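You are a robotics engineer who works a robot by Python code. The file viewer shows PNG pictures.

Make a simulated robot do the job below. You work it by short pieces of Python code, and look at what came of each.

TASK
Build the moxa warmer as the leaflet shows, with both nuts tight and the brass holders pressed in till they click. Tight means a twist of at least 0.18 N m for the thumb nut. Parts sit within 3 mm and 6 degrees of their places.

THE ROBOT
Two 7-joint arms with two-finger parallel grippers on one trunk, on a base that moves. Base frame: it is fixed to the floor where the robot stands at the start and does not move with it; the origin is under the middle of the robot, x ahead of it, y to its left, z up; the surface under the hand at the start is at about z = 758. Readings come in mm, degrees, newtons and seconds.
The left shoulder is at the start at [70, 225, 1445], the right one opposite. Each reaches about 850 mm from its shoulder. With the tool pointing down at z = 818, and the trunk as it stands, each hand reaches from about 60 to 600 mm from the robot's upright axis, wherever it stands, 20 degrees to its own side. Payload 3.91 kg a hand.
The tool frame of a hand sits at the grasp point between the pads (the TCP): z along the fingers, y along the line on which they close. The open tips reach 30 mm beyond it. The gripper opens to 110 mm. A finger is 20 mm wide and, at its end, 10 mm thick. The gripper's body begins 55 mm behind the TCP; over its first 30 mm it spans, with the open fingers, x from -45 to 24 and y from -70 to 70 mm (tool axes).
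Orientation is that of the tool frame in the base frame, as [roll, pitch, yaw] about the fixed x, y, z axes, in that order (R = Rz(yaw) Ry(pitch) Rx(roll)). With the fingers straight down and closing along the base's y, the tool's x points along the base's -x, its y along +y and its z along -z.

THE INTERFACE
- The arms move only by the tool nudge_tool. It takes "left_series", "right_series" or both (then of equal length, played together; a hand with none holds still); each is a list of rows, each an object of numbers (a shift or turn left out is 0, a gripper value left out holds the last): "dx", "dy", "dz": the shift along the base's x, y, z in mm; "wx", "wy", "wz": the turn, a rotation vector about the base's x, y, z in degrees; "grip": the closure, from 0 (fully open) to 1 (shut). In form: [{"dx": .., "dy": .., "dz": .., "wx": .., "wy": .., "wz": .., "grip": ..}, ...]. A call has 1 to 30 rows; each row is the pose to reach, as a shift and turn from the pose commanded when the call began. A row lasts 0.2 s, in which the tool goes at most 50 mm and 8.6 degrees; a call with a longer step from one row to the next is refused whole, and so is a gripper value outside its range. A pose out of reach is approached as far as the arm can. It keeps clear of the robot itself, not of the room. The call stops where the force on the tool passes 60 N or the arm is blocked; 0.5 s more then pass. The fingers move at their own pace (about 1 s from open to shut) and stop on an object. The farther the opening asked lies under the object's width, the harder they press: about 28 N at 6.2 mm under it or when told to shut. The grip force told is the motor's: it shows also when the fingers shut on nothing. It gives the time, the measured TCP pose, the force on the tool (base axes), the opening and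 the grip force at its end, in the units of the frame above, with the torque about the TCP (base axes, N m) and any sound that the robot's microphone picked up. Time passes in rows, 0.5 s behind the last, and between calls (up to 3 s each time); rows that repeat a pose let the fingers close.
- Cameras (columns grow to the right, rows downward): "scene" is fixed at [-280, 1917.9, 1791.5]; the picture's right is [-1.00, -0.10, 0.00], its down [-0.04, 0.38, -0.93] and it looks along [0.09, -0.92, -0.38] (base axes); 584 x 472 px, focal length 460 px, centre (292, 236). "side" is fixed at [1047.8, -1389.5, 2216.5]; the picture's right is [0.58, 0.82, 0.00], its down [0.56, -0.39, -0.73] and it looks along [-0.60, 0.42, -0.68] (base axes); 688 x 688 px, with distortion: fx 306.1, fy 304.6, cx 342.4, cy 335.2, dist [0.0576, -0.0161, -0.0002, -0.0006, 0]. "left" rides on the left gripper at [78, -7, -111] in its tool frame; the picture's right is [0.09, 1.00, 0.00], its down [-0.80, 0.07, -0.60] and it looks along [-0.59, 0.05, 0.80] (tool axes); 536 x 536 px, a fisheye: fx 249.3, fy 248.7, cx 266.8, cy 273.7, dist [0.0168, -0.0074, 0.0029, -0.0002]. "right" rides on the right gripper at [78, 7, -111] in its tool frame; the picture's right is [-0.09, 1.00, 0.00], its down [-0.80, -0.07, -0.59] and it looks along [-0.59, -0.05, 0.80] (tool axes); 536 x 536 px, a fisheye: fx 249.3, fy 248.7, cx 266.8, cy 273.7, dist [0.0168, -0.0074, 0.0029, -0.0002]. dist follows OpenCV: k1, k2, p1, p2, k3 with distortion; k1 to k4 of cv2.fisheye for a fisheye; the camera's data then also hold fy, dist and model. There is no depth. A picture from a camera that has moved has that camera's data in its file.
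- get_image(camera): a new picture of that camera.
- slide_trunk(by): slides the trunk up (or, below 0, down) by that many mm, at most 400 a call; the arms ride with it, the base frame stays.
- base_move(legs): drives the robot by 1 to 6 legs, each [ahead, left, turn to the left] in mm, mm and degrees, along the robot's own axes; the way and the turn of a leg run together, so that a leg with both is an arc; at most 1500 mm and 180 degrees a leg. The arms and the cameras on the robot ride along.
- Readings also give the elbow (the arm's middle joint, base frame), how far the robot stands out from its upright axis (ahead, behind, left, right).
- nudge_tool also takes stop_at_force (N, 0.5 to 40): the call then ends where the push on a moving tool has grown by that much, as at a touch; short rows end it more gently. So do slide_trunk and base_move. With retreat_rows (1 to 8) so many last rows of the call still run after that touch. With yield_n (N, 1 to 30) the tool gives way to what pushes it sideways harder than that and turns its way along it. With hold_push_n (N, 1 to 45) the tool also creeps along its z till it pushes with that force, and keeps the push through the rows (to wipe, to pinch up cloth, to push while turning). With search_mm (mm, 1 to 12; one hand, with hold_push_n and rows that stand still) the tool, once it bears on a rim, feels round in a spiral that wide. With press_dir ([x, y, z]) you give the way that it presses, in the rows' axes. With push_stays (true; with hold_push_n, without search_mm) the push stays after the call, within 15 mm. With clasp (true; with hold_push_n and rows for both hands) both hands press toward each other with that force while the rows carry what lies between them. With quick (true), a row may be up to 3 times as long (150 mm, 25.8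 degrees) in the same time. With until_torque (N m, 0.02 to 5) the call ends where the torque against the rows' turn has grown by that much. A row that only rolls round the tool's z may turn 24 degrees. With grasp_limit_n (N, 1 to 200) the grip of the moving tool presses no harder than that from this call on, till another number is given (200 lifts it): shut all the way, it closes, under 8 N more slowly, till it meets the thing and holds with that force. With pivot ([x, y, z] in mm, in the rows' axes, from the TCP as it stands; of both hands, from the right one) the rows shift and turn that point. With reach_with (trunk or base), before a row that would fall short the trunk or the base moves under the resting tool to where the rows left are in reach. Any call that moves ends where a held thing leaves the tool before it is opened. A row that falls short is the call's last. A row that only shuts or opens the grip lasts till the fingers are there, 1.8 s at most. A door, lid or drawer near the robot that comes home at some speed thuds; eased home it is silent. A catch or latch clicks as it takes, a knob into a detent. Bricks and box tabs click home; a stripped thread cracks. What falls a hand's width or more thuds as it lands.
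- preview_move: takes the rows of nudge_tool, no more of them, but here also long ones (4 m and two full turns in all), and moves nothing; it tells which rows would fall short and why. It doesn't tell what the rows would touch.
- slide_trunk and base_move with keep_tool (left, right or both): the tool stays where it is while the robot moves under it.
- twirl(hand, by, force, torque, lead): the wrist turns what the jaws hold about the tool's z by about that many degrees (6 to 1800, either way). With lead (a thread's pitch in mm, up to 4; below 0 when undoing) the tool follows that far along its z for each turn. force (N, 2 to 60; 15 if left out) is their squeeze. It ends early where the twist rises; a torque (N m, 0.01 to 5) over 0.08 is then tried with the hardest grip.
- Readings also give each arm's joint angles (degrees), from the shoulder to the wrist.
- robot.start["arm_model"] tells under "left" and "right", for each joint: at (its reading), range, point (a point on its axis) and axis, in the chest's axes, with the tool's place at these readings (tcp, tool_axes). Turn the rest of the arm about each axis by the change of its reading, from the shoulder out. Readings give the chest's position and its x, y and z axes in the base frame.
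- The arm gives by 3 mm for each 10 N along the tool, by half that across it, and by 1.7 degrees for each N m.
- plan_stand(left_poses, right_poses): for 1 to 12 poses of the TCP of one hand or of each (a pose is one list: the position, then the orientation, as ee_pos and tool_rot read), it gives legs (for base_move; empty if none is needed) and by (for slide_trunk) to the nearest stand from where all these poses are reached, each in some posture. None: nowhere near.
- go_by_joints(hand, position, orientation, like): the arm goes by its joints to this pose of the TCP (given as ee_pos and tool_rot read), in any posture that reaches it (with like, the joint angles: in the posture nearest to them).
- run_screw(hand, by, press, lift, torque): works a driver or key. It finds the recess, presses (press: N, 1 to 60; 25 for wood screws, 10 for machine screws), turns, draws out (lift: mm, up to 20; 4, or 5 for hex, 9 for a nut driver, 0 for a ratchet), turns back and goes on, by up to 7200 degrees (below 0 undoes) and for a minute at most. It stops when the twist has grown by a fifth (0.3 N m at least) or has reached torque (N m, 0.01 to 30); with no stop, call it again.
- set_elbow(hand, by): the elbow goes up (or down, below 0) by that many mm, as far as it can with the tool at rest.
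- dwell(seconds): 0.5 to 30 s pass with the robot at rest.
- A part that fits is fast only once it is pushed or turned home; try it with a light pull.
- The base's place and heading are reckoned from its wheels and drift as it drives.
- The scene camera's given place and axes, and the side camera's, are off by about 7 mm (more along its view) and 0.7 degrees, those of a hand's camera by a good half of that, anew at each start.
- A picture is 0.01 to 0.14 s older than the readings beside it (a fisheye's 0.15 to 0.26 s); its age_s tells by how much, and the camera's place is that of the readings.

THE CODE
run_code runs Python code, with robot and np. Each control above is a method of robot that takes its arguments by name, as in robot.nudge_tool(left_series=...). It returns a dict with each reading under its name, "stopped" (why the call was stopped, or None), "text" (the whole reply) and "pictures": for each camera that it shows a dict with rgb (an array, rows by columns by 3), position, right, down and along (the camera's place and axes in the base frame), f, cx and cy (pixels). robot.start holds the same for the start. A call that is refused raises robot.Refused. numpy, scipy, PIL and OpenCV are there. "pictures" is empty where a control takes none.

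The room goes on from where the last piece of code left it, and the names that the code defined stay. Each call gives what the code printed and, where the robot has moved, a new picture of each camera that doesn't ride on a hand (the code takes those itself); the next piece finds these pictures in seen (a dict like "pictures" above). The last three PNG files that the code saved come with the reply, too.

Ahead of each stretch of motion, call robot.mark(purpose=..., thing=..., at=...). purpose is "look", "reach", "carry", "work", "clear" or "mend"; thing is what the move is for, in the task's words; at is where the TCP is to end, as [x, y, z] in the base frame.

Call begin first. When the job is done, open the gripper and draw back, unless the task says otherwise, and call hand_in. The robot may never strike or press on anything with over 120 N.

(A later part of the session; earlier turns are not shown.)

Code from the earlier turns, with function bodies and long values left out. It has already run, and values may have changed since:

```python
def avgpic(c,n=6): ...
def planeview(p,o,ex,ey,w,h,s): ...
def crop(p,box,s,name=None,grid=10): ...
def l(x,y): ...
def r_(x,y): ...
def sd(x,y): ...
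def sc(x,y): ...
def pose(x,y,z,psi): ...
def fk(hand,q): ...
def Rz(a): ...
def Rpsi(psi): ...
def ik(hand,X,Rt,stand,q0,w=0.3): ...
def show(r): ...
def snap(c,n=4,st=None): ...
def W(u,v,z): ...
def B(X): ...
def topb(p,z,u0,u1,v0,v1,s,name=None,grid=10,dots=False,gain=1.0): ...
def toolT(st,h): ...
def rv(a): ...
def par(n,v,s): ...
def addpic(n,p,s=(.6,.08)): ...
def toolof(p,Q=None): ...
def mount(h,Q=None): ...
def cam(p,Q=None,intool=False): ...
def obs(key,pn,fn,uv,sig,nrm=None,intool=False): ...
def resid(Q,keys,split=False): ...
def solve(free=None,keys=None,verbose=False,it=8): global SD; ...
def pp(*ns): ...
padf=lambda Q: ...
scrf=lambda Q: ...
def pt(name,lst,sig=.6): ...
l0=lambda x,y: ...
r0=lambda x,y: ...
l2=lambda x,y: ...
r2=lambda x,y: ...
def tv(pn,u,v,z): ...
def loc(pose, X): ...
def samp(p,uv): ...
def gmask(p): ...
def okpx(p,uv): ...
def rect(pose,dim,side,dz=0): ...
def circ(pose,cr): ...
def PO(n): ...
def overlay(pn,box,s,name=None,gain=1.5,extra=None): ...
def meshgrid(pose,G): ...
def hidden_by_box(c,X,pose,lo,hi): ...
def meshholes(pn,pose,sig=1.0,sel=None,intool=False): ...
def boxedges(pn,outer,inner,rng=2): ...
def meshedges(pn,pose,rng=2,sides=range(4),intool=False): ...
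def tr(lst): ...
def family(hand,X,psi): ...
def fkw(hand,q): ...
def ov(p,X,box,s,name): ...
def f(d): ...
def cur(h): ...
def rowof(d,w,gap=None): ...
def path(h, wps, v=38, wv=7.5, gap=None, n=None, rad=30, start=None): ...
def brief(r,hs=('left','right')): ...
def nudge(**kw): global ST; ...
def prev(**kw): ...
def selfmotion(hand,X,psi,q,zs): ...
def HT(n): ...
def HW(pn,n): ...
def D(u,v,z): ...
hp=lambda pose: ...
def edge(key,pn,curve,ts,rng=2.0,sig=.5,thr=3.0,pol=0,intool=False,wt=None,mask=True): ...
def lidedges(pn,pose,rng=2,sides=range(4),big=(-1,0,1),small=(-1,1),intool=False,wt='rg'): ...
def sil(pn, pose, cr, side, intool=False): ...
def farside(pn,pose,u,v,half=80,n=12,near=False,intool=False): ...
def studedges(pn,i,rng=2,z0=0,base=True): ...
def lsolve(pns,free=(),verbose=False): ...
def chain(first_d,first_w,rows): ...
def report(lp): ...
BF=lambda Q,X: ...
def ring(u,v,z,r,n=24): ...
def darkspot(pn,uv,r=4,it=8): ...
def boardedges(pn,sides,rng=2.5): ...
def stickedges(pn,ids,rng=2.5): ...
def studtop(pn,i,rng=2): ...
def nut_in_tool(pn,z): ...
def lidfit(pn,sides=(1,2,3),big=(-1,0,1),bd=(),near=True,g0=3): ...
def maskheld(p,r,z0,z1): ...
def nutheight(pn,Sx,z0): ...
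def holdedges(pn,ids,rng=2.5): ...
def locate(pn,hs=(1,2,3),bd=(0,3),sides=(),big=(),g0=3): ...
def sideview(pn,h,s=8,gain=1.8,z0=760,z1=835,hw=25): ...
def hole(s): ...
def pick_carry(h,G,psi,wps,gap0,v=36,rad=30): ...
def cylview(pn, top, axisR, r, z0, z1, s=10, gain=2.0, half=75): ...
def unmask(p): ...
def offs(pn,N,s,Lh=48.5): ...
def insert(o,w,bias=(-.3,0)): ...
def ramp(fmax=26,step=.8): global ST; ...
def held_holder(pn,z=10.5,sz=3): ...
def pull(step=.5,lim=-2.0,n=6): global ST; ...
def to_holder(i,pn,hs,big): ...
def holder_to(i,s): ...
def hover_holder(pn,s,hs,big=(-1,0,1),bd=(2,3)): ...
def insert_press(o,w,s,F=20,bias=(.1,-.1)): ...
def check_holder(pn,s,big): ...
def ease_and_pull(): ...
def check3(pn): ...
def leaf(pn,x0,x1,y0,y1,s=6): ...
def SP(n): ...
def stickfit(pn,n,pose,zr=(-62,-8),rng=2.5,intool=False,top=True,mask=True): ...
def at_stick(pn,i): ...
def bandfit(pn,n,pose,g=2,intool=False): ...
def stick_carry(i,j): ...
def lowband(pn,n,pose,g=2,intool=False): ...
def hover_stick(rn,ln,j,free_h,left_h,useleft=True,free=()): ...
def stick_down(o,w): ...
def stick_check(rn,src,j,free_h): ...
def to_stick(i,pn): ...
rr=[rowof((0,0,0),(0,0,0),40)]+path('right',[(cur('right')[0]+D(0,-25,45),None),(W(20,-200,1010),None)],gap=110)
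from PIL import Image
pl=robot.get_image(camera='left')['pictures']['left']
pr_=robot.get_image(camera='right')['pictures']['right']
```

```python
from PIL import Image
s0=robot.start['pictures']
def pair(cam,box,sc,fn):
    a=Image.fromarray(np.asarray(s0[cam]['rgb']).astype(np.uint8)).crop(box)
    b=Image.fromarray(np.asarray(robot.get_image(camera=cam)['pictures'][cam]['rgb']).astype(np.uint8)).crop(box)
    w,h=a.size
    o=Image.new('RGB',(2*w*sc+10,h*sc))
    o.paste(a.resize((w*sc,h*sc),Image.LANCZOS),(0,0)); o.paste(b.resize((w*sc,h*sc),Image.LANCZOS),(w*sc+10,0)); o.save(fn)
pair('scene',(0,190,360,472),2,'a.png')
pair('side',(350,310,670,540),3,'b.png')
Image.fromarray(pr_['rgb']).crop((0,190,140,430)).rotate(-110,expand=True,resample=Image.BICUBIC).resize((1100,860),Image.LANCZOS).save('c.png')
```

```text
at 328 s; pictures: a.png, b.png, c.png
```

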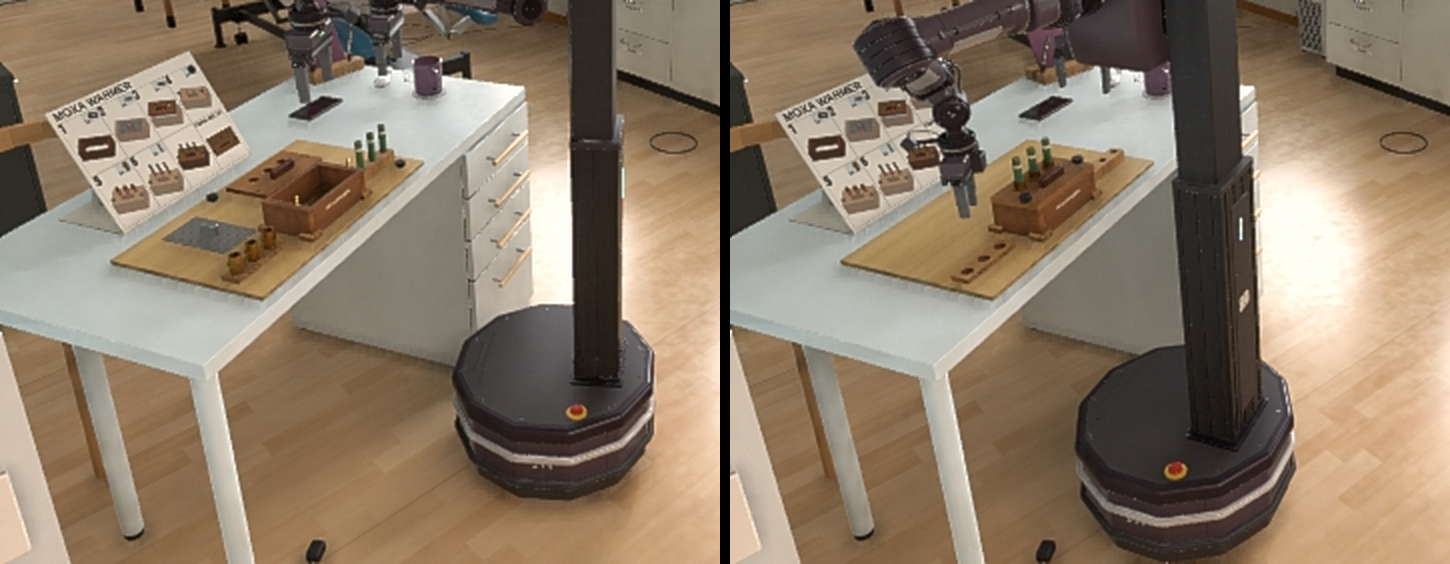

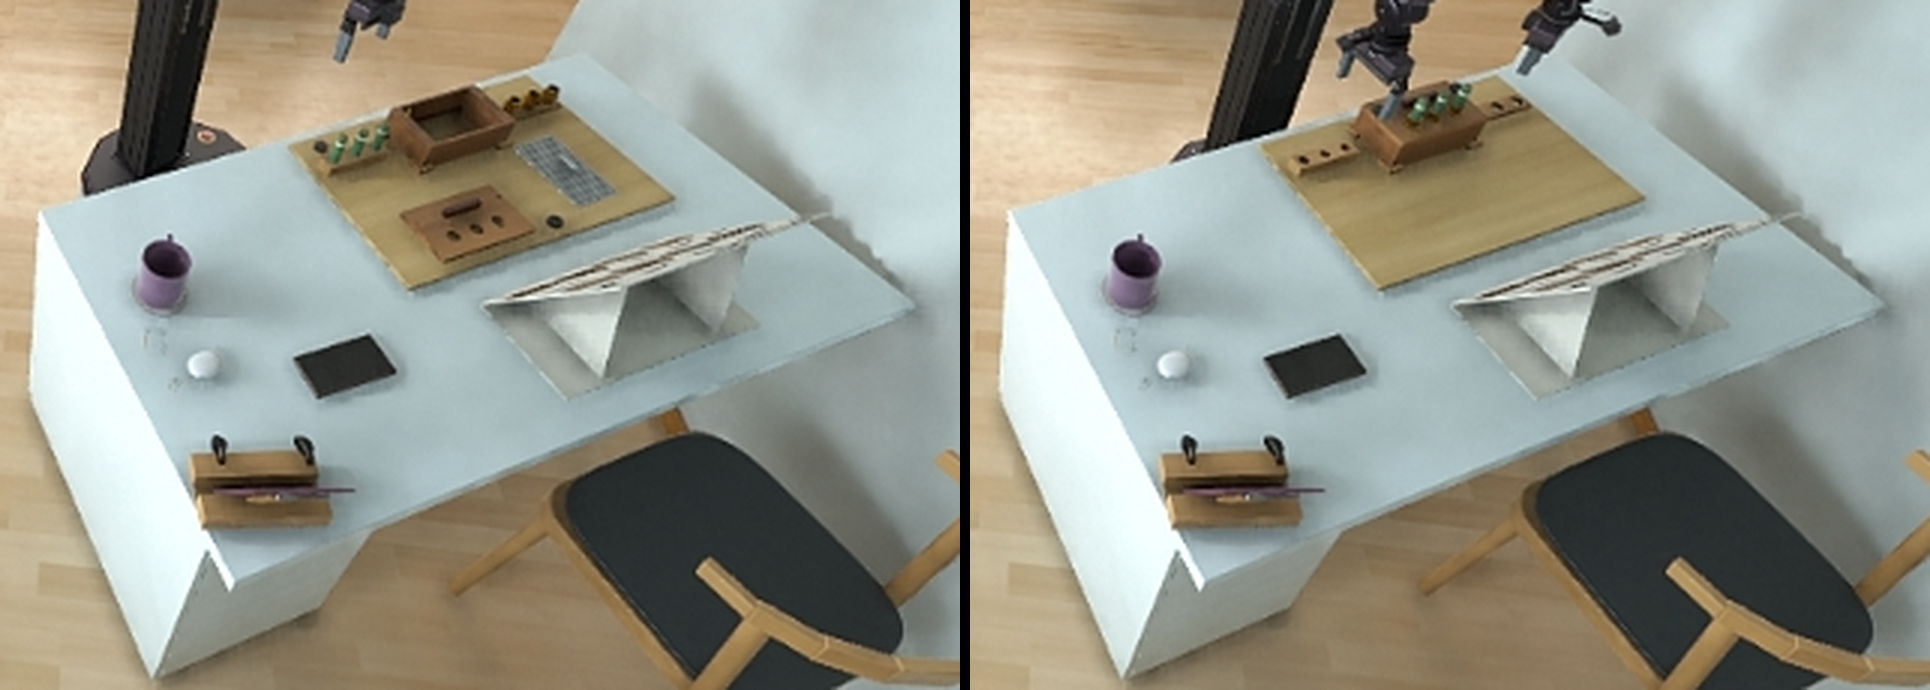

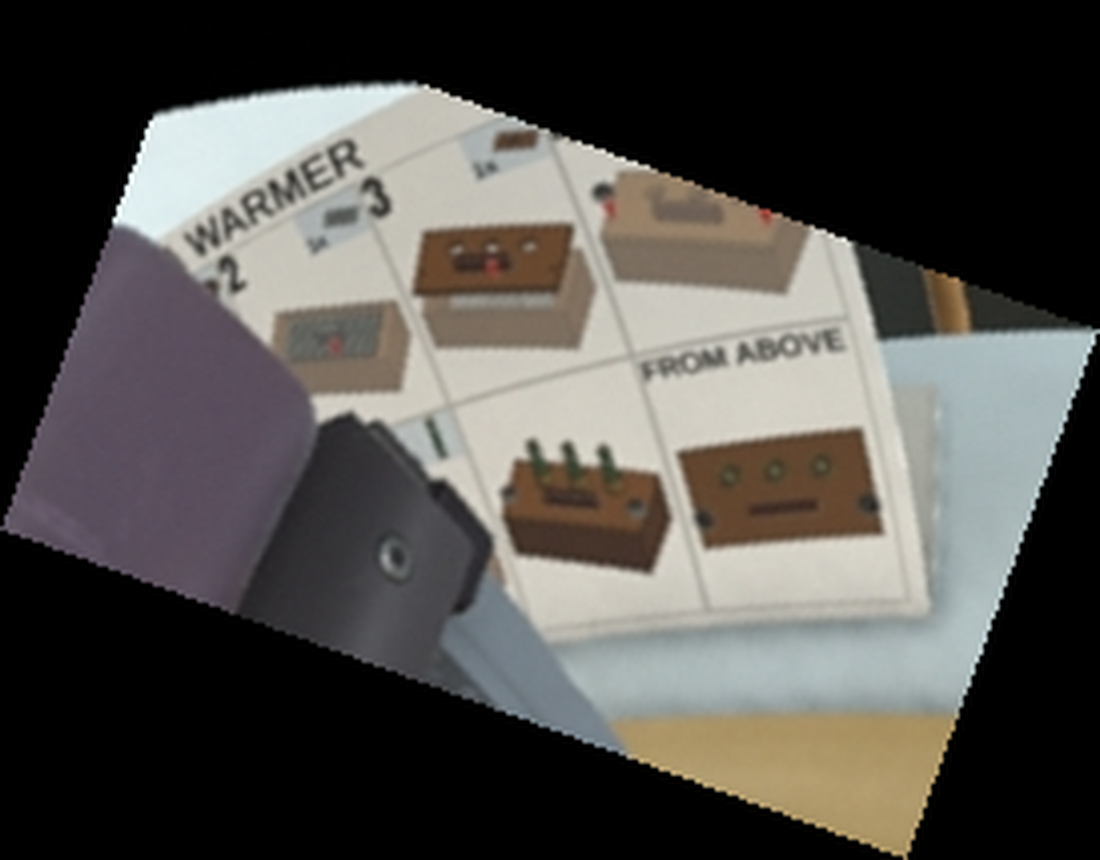

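Request:
hand_in()

```text
Handed in.
```

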